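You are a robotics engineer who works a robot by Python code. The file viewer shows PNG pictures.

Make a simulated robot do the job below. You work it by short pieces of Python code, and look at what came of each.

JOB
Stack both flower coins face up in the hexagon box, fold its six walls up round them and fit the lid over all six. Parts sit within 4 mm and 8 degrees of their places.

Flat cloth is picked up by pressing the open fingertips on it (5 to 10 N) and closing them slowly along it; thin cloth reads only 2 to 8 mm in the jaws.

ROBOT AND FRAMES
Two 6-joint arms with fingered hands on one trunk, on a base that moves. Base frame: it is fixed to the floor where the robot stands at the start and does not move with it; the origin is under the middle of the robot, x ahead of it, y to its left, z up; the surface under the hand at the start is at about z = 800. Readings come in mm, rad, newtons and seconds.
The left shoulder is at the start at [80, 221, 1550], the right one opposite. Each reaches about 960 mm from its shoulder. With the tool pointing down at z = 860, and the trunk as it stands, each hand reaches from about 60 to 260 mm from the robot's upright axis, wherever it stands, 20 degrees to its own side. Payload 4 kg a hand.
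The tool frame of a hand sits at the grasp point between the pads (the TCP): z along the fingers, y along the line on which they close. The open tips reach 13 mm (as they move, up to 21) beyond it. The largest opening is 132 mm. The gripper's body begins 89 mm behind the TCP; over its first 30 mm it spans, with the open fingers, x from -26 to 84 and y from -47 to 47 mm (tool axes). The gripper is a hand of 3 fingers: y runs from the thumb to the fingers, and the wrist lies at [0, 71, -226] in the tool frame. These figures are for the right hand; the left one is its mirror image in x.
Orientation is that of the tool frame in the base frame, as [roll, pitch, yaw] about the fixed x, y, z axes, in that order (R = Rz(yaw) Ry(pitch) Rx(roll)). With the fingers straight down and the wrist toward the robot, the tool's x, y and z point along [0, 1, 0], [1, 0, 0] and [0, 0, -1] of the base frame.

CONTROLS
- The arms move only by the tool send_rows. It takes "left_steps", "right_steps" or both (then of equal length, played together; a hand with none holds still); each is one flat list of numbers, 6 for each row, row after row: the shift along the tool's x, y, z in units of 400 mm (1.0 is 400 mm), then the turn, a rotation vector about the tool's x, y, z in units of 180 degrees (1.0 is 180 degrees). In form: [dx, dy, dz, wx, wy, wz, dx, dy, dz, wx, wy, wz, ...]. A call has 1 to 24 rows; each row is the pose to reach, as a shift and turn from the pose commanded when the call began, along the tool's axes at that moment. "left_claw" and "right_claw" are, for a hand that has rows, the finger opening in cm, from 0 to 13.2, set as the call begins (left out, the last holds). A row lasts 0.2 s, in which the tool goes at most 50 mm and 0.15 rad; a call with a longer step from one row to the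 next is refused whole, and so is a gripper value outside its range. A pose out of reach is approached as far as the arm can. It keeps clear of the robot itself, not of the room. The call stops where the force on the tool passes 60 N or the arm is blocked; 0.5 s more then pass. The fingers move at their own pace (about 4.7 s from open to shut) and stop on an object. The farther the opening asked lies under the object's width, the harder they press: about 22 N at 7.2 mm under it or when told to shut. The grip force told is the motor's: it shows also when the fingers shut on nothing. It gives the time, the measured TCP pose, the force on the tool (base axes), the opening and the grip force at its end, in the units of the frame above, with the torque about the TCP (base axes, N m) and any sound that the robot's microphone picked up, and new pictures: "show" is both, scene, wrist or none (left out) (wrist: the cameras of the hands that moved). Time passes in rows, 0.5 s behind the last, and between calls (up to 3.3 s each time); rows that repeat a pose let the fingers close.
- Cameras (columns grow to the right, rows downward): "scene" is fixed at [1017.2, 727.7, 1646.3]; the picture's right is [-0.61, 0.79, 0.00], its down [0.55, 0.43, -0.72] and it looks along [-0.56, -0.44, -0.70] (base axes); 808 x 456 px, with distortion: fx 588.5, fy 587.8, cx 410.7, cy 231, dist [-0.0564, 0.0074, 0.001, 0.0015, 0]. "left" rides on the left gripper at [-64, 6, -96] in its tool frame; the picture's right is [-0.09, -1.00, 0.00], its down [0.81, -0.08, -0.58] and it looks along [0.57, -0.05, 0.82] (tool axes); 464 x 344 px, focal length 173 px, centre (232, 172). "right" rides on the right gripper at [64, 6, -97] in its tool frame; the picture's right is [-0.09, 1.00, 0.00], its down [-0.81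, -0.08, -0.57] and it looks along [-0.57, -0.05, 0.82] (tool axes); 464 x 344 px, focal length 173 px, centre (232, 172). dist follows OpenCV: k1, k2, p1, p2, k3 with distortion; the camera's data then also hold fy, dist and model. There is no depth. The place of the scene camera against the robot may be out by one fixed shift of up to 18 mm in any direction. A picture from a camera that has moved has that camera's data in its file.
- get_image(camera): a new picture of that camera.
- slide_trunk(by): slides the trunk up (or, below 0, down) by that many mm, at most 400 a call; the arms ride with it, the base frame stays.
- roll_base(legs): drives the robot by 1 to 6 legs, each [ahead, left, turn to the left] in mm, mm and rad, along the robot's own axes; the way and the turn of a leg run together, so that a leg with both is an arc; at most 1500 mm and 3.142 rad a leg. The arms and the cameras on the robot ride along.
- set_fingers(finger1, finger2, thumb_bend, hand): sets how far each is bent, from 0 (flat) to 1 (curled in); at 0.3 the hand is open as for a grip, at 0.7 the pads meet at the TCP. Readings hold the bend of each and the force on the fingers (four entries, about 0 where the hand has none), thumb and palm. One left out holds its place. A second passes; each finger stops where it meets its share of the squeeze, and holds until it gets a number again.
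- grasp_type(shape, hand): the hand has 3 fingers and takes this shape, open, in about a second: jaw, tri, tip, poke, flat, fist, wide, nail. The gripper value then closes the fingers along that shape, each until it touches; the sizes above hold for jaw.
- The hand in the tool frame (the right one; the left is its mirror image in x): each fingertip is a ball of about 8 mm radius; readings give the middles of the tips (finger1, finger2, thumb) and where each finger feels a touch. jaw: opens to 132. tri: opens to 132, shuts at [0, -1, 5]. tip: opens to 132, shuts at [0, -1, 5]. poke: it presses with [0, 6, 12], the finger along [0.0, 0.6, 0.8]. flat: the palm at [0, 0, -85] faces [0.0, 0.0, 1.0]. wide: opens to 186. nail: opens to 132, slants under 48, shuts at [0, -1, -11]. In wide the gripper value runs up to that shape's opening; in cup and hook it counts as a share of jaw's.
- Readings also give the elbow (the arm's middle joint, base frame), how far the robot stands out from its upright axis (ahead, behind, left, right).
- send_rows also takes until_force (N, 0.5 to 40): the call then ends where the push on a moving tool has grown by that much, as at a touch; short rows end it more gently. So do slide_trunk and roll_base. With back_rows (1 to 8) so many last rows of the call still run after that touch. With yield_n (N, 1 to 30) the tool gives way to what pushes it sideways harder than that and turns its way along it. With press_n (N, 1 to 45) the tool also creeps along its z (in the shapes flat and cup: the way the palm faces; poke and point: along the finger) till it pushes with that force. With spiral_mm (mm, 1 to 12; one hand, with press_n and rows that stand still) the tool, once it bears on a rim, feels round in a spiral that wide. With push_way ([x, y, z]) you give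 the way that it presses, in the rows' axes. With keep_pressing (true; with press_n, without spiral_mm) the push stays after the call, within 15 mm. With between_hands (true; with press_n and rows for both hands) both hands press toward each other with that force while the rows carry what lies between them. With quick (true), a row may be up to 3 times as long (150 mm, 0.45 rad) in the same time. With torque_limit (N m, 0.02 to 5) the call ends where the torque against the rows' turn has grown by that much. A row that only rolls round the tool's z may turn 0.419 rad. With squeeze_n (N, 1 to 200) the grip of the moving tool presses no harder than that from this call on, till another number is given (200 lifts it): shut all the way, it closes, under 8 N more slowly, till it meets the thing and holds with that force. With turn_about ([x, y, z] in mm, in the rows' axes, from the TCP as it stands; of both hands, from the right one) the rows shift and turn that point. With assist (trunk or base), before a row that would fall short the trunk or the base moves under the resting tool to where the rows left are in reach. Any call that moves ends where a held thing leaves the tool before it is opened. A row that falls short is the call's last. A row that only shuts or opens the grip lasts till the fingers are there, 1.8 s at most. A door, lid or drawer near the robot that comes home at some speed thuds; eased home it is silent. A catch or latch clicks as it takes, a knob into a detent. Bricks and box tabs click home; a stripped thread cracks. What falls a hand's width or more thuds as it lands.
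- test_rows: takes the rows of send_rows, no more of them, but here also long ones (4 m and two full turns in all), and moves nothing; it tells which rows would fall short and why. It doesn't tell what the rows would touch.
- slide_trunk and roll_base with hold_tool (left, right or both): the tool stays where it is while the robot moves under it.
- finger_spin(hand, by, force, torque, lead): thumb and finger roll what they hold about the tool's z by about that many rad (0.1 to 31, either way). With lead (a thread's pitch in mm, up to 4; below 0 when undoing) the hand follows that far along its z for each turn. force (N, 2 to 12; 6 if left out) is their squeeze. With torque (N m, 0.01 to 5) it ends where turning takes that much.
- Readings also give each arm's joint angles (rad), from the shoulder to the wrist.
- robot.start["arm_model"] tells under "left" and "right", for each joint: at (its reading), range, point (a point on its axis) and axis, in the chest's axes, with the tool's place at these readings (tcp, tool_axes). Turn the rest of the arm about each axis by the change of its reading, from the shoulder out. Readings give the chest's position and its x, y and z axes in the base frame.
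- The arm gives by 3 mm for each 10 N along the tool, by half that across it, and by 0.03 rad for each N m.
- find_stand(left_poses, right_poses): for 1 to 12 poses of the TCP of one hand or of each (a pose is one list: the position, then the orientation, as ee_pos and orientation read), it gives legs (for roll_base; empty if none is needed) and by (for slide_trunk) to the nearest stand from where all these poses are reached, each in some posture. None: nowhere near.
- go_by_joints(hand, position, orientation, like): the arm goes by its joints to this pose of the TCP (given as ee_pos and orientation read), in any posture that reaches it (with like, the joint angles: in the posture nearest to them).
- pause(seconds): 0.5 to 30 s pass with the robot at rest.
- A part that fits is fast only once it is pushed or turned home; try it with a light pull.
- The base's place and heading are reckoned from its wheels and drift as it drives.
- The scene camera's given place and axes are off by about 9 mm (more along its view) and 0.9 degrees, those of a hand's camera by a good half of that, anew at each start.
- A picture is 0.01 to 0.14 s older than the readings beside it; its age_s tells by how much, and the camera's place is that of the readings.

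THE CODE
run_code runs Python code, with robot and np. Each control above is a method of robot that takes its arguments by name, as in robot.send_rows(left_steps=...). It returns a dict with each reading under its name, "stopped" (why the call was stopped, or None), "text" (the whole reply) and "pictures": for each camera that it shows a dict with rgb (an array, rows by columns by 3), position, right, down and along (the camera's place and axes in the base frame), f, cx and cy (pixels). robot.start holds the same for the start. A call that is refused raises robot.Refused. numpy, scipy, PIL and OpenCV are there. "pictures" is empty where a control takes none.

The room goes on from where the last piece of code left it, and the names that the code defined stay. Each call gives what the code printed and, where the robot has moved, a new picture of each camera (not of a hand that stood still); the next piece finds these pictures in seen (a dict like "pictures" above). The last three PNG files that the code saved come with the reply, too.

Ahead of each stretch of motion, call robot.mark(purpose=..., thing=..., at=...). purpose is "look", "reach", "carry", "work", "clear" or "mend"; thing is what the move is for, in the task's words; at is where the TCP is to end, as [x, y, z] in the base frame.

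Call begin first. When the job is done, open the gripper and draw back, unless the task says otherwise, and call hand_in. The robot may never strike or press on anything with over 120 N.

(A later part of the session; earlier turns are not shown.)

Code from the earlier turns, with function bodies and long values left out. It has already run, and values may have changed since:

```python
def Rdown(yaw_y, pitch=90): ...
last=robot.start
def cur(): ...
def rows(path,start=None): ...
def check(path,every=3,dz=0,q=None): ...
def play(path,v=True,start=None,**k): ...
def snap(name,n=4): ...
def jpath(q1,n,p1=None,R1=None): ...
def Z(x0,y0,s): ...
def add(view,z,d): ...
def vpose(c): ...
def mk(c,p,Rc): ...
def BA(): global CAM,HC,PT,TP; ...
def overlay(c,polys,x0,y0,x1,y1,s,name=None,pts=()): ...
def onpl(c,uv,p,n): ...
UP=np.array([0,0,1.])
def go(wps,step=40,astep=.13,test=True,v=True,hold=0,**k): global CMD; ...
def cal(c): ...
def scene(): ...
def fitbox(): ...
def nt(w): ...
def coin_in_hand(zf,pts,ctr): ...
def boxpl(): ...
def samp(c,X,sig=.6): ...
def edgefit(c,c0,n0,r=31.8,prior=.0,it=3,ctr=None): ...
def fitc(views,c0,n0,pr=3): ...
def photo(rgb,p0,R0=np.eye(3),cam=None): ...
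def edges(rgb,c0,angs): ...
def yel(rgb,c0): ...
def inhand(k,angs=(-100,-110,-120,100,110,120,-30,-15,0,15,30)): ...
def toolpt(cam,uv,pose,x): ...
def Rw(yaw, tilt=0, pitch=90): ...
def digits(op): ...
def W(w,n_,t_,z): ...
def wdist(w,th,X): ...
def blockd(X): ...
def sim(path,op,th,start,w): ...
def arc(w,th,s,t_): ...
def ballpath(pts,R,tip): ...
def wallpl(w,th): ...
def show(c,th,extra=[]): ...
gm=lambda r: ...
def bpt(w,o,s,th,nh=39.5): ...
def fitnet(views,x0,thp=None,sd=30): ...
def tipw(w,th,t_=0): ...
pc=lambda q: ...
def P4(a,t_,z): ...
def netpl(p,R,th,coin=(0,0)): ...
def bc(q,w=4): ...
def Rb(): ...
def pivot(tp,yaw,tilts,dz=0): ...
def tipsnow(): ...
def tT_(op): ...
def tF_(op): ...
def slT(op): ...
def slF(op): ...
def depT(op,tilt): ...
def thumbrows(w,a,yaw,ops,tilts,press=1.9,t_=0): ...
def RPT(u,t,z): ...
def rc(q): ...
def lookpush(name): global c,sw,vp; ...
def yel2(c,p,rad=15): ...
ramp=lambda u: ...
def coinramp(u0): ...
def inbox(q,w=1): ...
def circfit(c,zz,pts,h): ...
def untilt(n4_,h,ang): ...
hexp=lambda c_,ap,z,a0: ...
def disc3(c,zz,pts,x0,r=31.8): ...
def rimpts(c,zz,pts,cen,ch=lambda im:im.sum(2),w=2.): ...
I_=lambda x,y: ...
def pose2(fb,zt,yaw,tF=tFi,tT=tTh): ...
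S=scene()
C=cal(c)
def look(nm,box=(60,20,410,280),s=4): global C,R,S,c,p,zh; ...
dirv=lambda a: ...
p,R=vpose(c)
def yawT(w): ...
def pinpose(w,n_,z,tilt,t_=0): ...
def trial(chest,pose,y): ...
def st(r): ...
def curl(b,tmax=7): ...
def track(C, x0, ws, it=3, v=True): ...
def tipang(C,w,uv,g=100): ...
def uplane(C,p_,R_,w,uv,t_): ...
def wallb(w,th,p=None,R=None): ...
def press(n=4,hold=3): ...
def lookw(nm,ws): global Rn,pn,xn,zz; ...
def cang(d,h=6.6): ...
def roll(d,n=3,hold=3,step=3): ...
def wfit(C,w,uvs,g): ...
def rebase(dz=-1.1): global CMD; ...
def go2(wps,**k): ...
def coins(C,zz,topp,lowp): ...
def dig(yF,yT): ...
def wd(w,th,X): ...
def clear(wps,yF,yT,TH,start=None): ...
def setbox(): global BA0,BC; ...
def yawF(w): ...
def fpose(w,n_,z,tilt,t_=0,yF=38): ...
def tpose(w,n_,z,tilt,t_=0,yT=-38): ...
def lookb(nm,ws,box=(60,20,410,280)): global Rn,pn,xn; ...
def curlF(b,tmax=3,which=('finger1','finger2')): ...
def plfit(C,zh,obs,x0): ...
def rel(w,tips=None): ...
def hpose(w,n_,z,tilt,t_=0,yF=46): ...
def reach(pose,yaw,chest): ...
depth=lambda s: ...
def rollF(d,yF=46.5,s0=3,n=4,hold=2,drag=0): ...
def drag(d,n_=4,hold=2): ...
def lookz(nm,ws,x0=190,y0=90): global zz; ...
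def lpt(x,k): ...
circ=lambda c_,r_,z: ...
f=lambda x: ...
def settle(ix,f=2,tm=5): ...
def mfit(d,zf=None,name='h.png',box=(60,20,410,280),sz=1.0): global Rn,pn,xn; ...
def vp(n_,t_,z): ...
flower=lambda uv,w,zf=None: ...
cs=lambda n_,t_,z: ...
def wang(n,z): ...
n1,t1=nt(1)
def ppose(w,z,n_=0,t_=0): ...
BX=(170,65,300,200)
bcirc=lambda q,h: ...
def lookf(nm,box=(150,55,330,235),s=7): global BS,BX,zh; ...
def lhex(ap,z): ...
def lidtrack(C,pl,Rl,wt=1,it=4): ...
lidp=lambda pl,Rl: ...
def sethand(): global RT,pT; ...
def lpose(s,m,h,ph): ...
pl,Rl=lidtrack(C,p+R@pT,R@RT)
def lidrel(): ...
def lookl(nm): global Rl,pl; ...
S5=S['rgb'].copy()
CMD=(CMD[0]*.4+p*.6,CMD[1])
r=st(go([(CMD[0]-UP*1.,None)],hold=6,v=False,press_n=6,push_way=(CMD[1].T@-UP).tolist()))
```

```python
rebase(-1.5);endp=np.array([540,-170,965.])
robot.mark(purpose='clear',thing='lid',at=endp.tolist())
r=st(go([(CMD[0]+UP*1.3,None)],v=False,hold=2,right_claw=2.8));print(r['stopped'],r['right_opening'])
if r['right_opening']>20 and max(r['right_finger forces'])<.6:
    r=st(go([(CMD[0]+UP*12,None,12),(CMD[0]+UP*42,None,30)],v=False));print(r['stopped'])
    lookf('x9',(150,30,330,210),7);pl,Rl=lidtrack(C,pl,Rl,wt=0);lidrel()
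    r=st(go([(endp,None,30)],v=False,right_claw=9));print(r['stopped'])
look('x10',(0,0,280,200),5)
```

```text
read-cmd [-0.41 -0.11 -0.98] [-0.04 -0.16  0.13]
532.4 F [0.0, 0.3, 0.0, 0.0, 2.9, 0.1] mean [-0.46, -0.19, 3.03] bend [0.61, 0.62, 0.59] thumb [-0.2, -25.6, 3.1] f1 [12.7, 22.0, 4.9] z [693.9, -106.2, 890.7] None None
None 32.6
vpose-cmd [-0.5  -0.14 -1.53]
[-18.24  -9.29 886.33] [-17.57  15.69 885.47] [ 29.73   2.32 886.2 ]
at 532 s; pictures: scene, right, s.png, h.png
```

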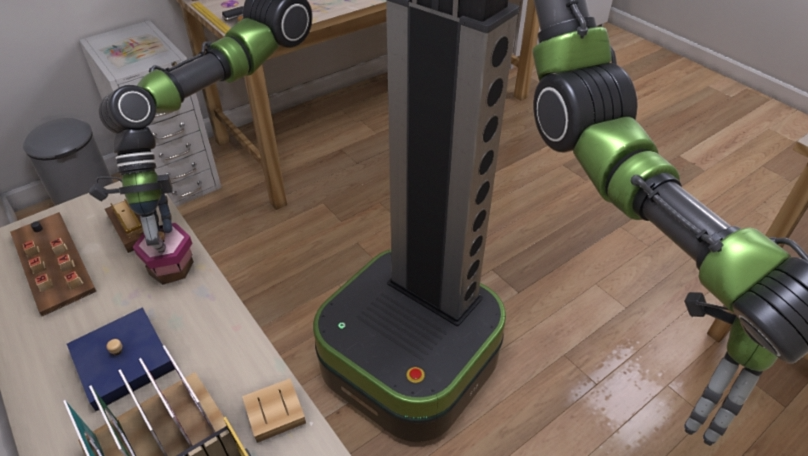

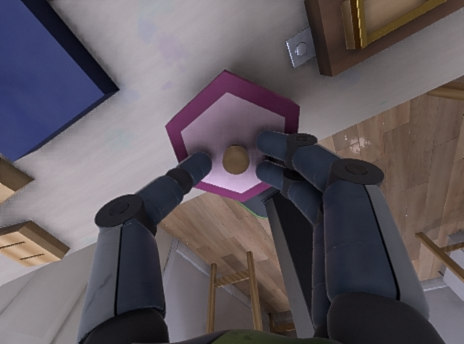

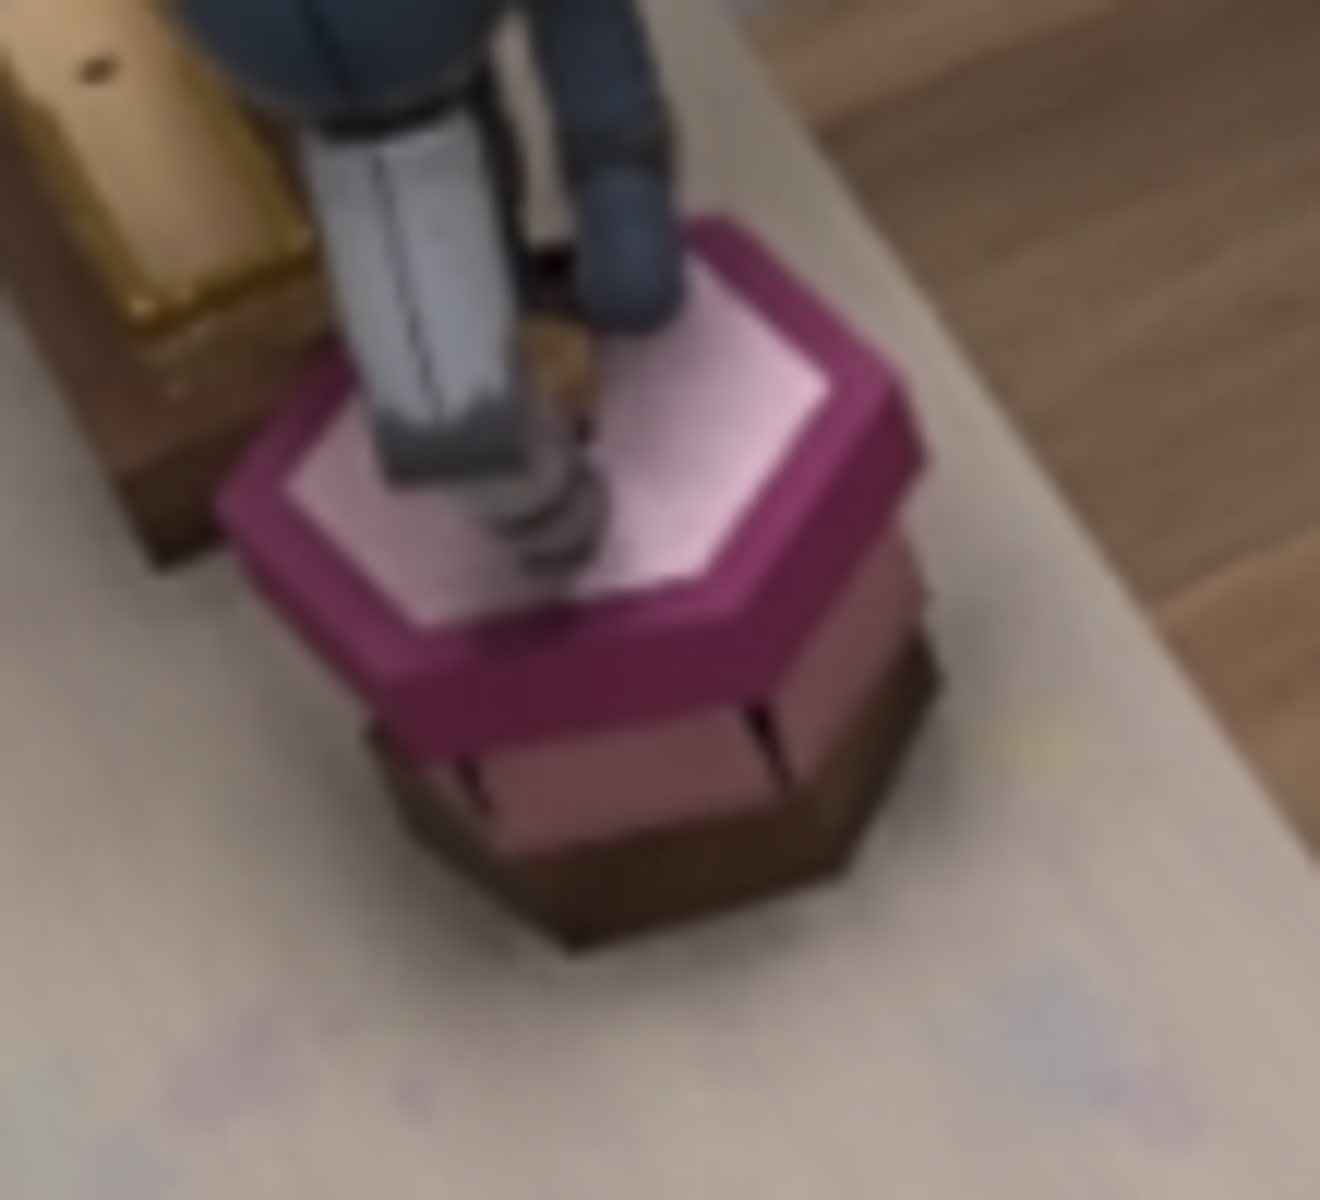

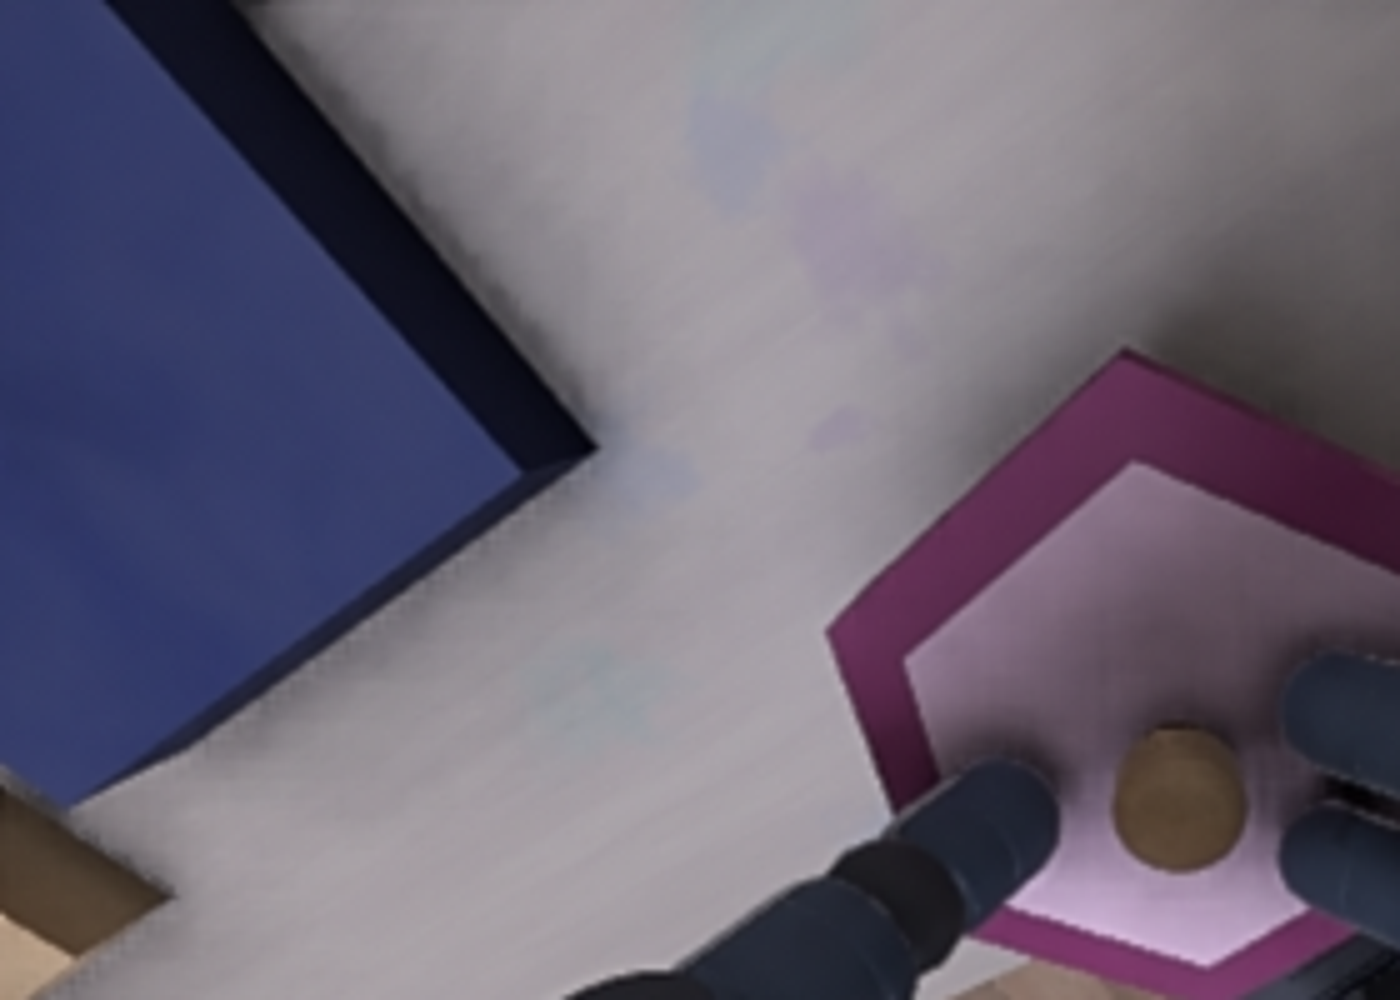

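```python
lookf('x11',(150,30,330,210),7);pl,Rl=lidtrack(C,pl+n1*3,Rl,wt=0,it=6);lidrel();print(R.T@(pl-p),last['right_touch'],last['right_fingertips'])
overlay(C,lidp(pl,Rl),*BX,BS,'h2.png')
from PIL import Image
a=np.hstack([S5[255:290,140:200],S['rgb'][255:290,140:200]]);Image.fromarray(np.vstack([S5[255:290,140:200],S['rgb'][255:290,140:200]])).resize((1080,1260),Image.BICUBIC).save('s.png')
```

```text
vpose-cmd [-0.5  -0.14 -1.53]
[-18.24  -9.29 886.33] [-17.57  15.69 885.47] [ 29.73   2.32 886.2 ] lid [ 695.36 -107.92  876.48] rpy [-0.99  1.26 24.24] n [np.int64(50), np.int64(33)] mad 0.15
lid s(t1) 0.6 m(n1) 3.3 h -17.5 tilt_t 0.2 tilt_n 1.6 yaw 0.7
[ 1.89 -0.08 13.74] [None, [-15.9, 21.0, 14.7], [-5.0, -26.9, 13.4]] [[12.7, 22.0, 4.9], [-12.3, 22.0, 5.1], [-0.2, -25.6, 3.1]]
at 532 s; pictures: h.png, h2.png, s.png
```

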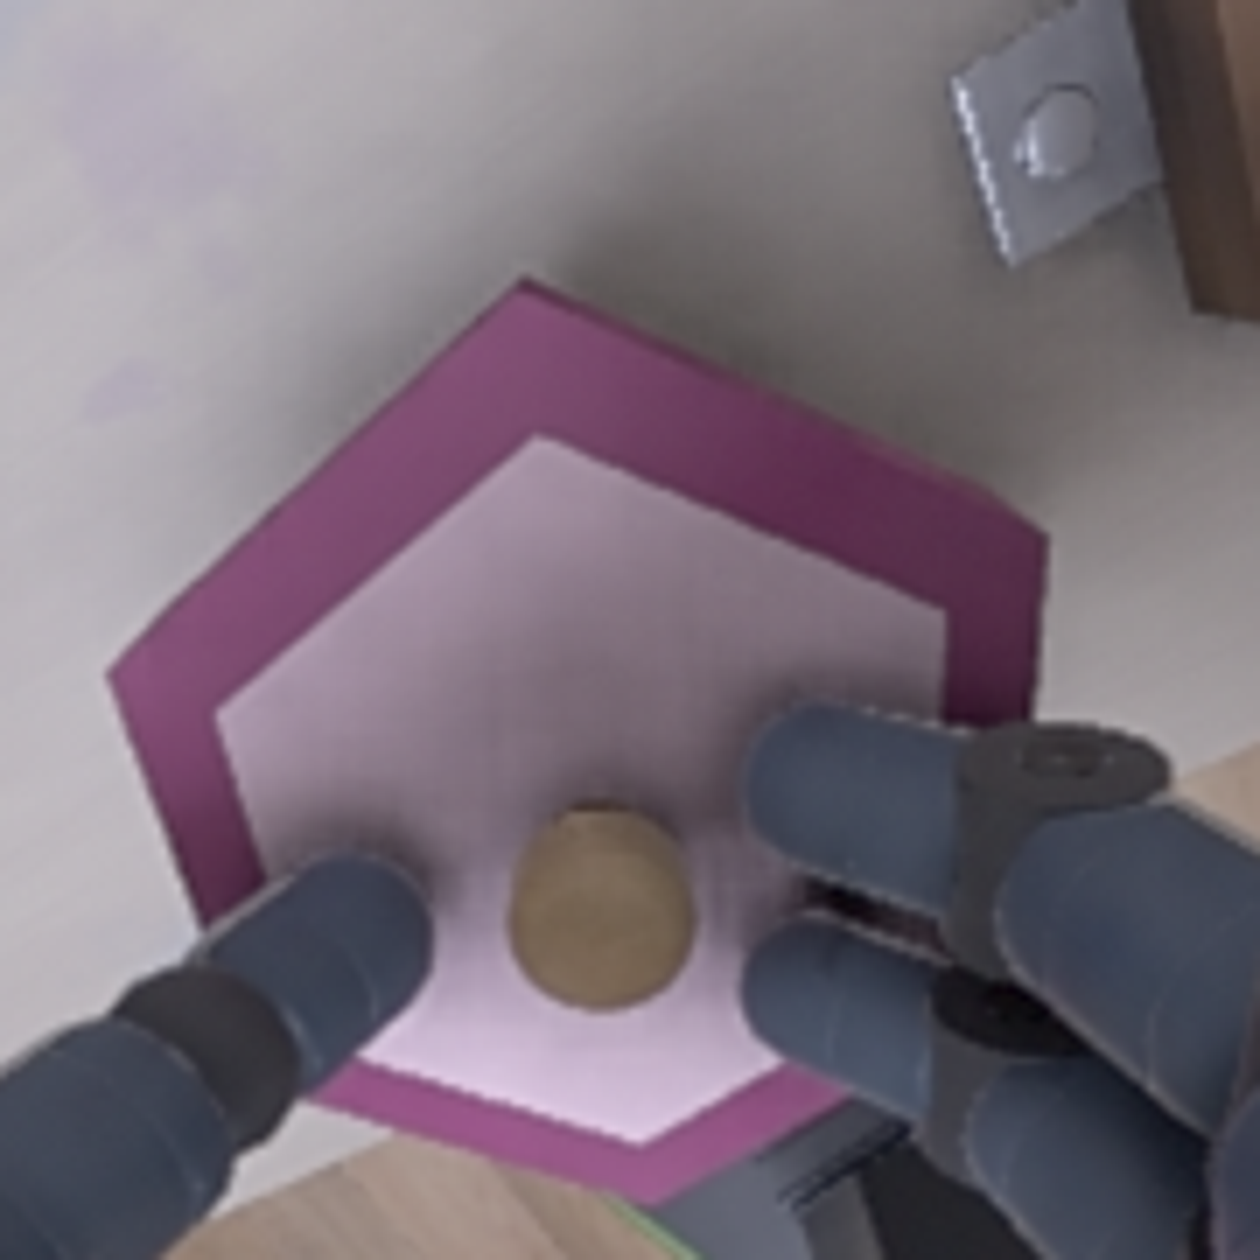

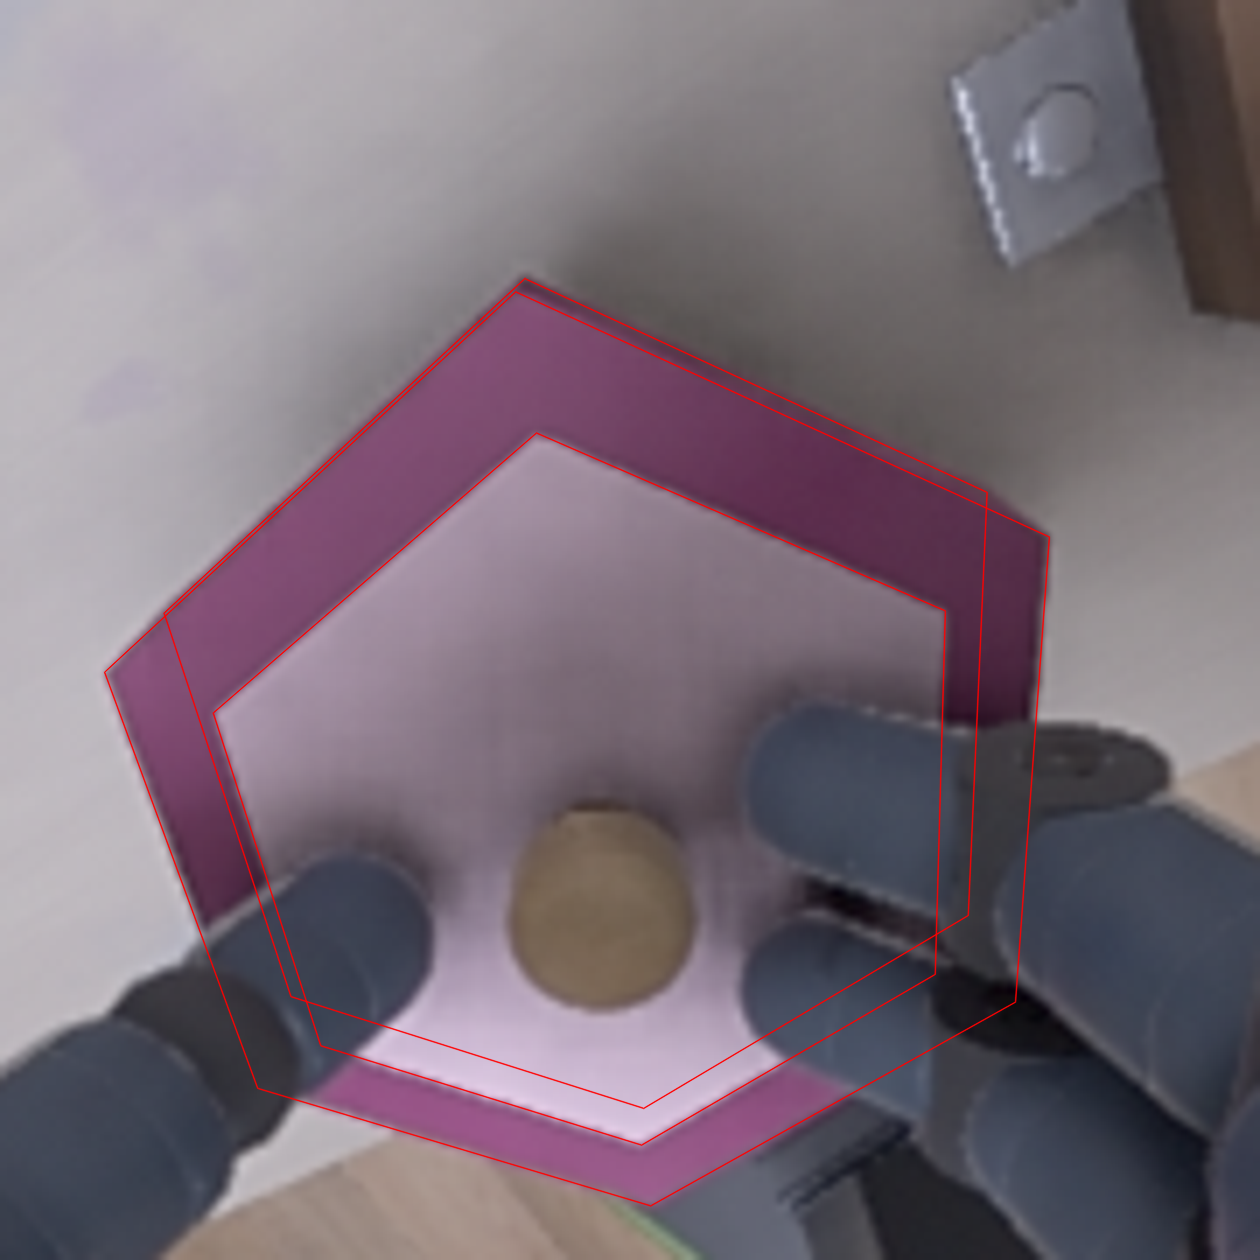

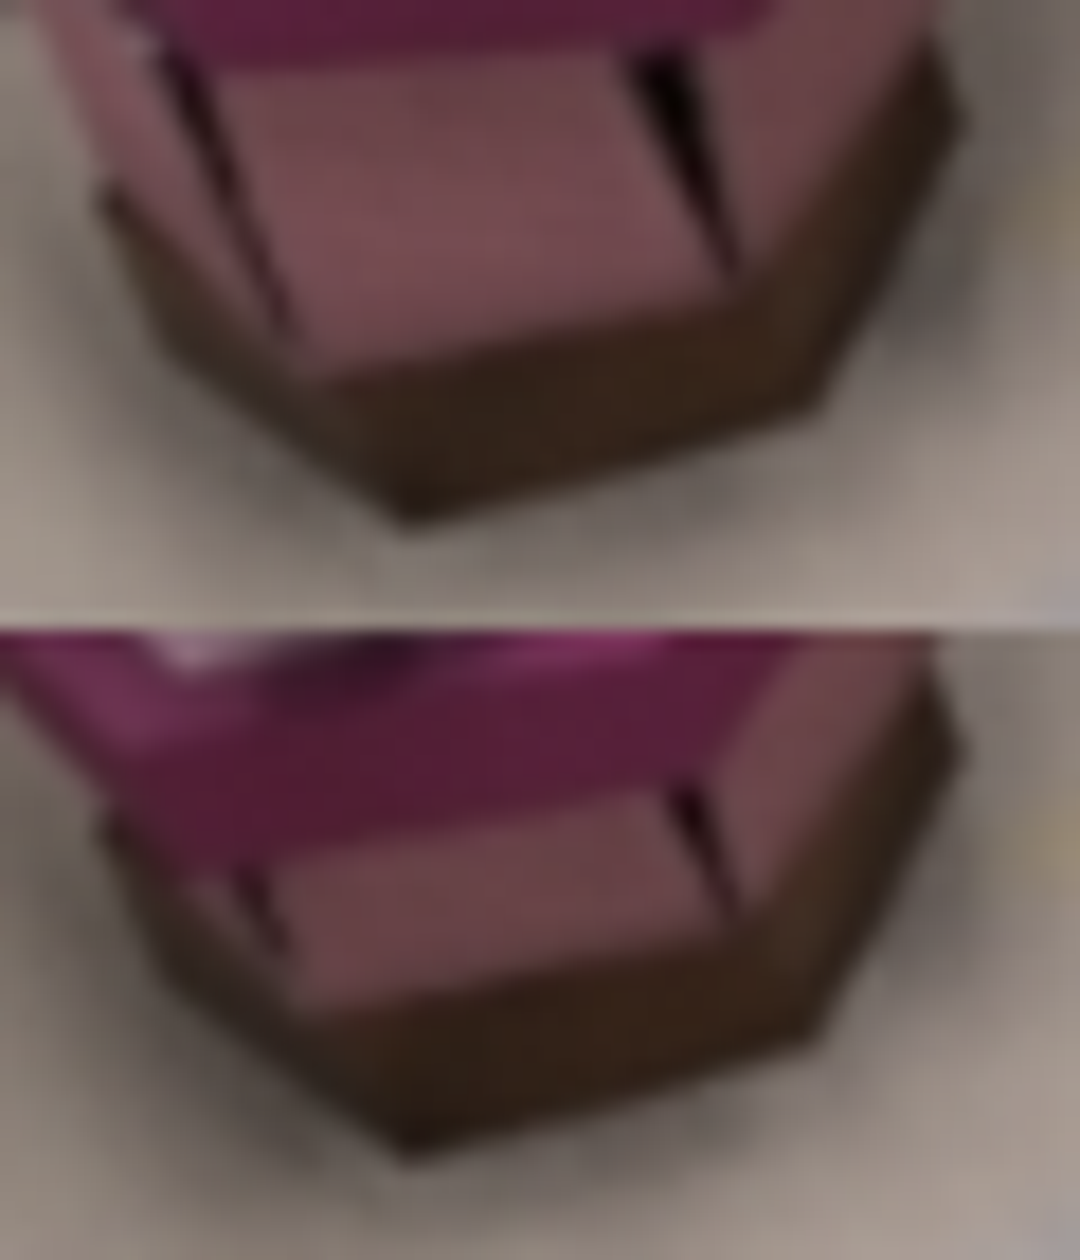

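```python
n1,t1=nt(1)
robot.mark(purpose='mend',thing='lid',at=[float(x) for x in cur()[0]-n1*3.7-t1*.7])
r=st(go([(CMD[0]-n1*3.7-t1*.7,None,1.3)],v=False));print(r['stopped'],r['right_ft_force'])
lookf('x12',(150,30,330,210),7);pl,Rl=lidtrack(C,pl-n1*3,Rl,wt=0,it=6);lidrel();print(inbox(pl,1))
overlay(C,lidp(pl,Rl),*BX,BS,'h2.png')
```

```text
read-cmd [0. 0. 0.] [0. 0. 0.]
533.0 F [0.0, 0.0, 0.0, 0.0, 0.0, 0.0] mean None bend [0.65, 0.65, 0.63] thumb [-0.5, -17.1, 2.2] f1 [11.3, 17.5, 4.0] z [693.0, -107.2, 890.4] None None
stopped in row 2 (right hand): the held thing left the tool; the commanded pose is now the measured one [0.9, 0.6, 0.5]
vpose-cmd [ 0.08  0.49 -0.99]
[-14.5   -7.68 886.31] [-12.53  15.89 886.58] [ 20.45   3.19 886.59] lid [ 693.58 -109.68  875.85] rpy [ 0.03  0.07 23.97] n [np.int64(46), np.int64(27)] mad 0.12
lid s(t1) 1.1 m(n1) 1.3 h -18.1 tilt_t -0.1 tilt_n 0.0 yaw 0.4
[ 1.33  1.06 49.54]
at 533 s; pictures: scene, right, s.png, h.png, h2.png
```

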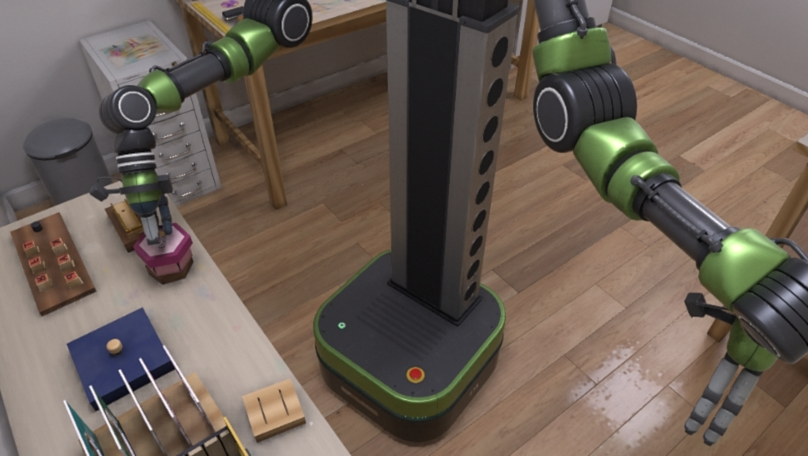

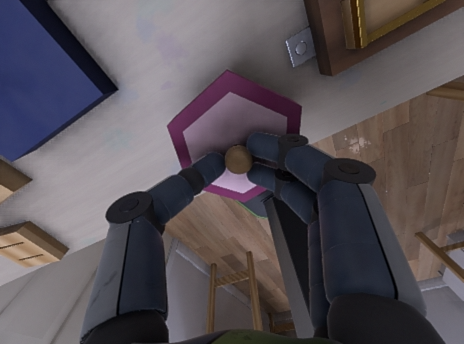

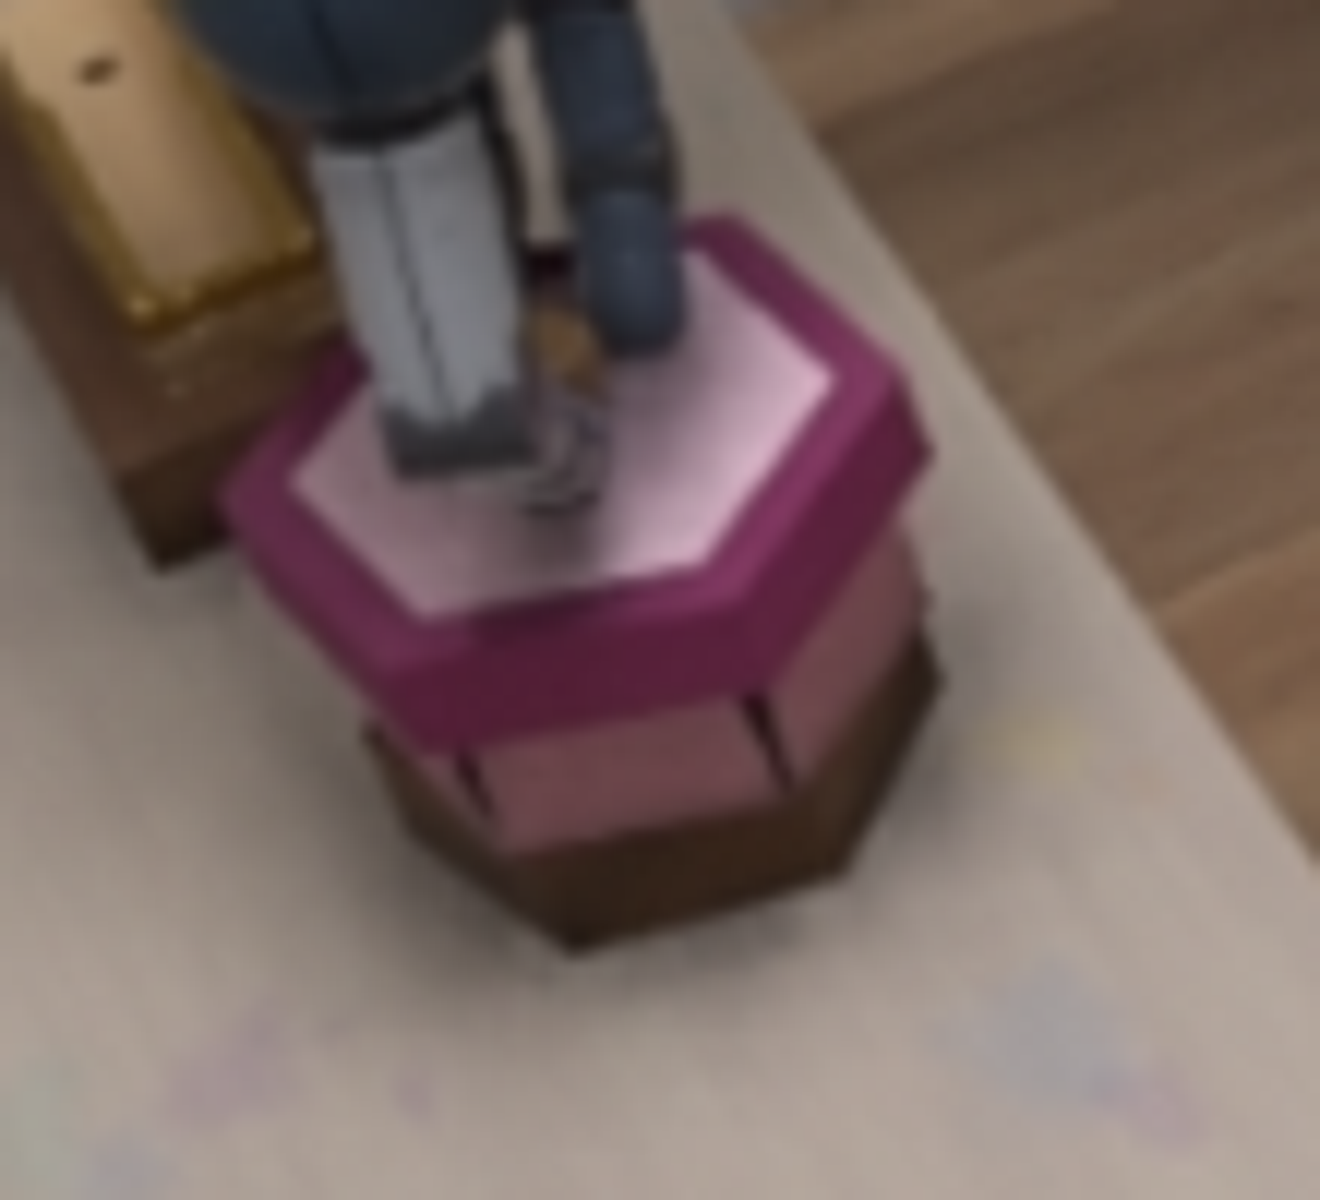

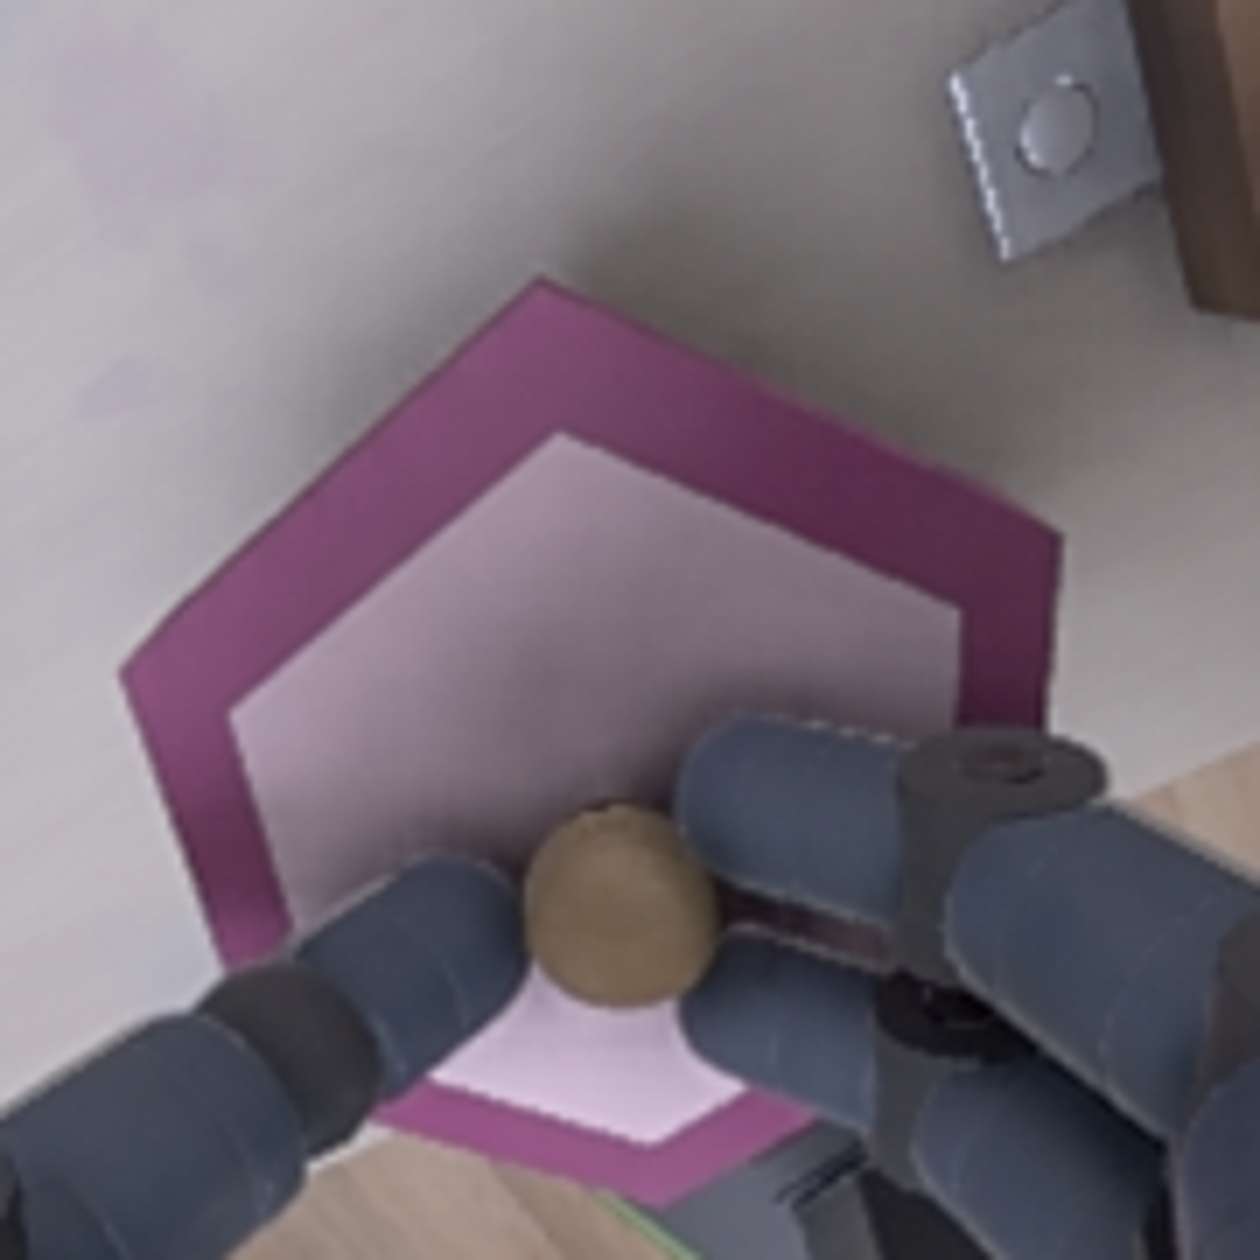

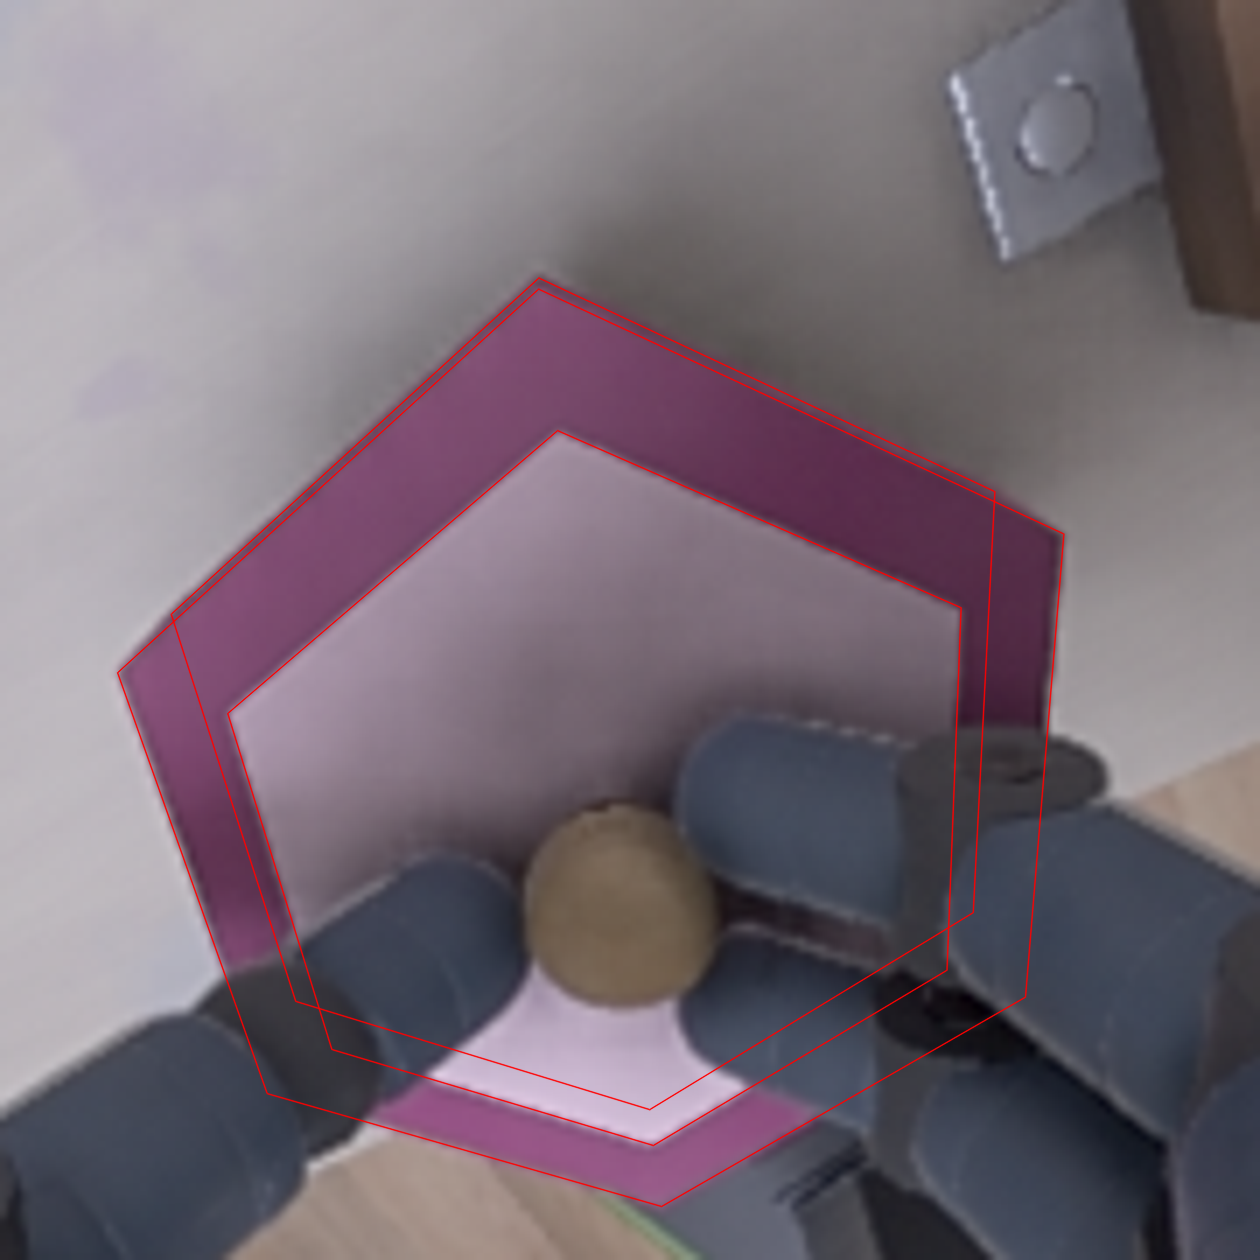

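```python
robot.mark(purpose='clear',thing='lid',at=endp.tolist())
r=st(go([(CMD[0]+UP*5+n1*.7,None,5)],v=False));print(r['stopped'],r['right_opening'])
if max(r['right_finger forces'])<.5:
    r=st(go([(CMD[0]+UP*12,None,12),(CMD[0]+UP*40,None,28)],v=False,right_claw=6));print(r['stopped'])
lookf('x13',(150,30,330,210),7);pl,Rl=lidtrack(C,pl,Rl,wt=0,it=6);lidrel();overlay(C,lidp(pl,Rl),*BX,BS,'h2.png')
```

```text
read-cmd [ 0.38 -0.26 -1.  ] [-0.04 -0.05 -0.06]
534.0 F [0.1, 0.1, 0.0, 0.1, 0.0, 0.0] mean None bend [0.62, 0.62, 0.62] thumb [-0.1, -23.4, 4.0] f1 [12.4, 21.0, 6.0] z [693.8, -106.9, 894.4] None None
None 26.7
  read-cmd [-0.72  2.44 -0.9 ] [-0.04 -0.05 -0.06]
535.0 F [0.1, 0.1, 0.0, 0.1, 0.0, 0.0] mean None bend [0.52, 0.52, 0.52] thumb [-0.8, -38.1, 4.7] f1 [11.8, 38.1, 5.7] z [692.7, -104.2, 934.5] None None
None
vpose-cmd [-1.15  2.14 -1.08]
[-33.86  -5.66 930.25] [-31.55  18.02 931.08] [ 42.65   4.78 928.29] lid [ 693.94 -109.51  876.14] rpy [ 0.05  0.75 23.94] n [np.int64(72), np.int64(43)] mad 0.14
lid s(t1) 1.0 m(n1) 1.5 h -17.9 tilt_t -0.4 tilt_n 0.6 yaw 0.4
at 535 s; pictures: scene, right, s.png, h.png, h2.png
```

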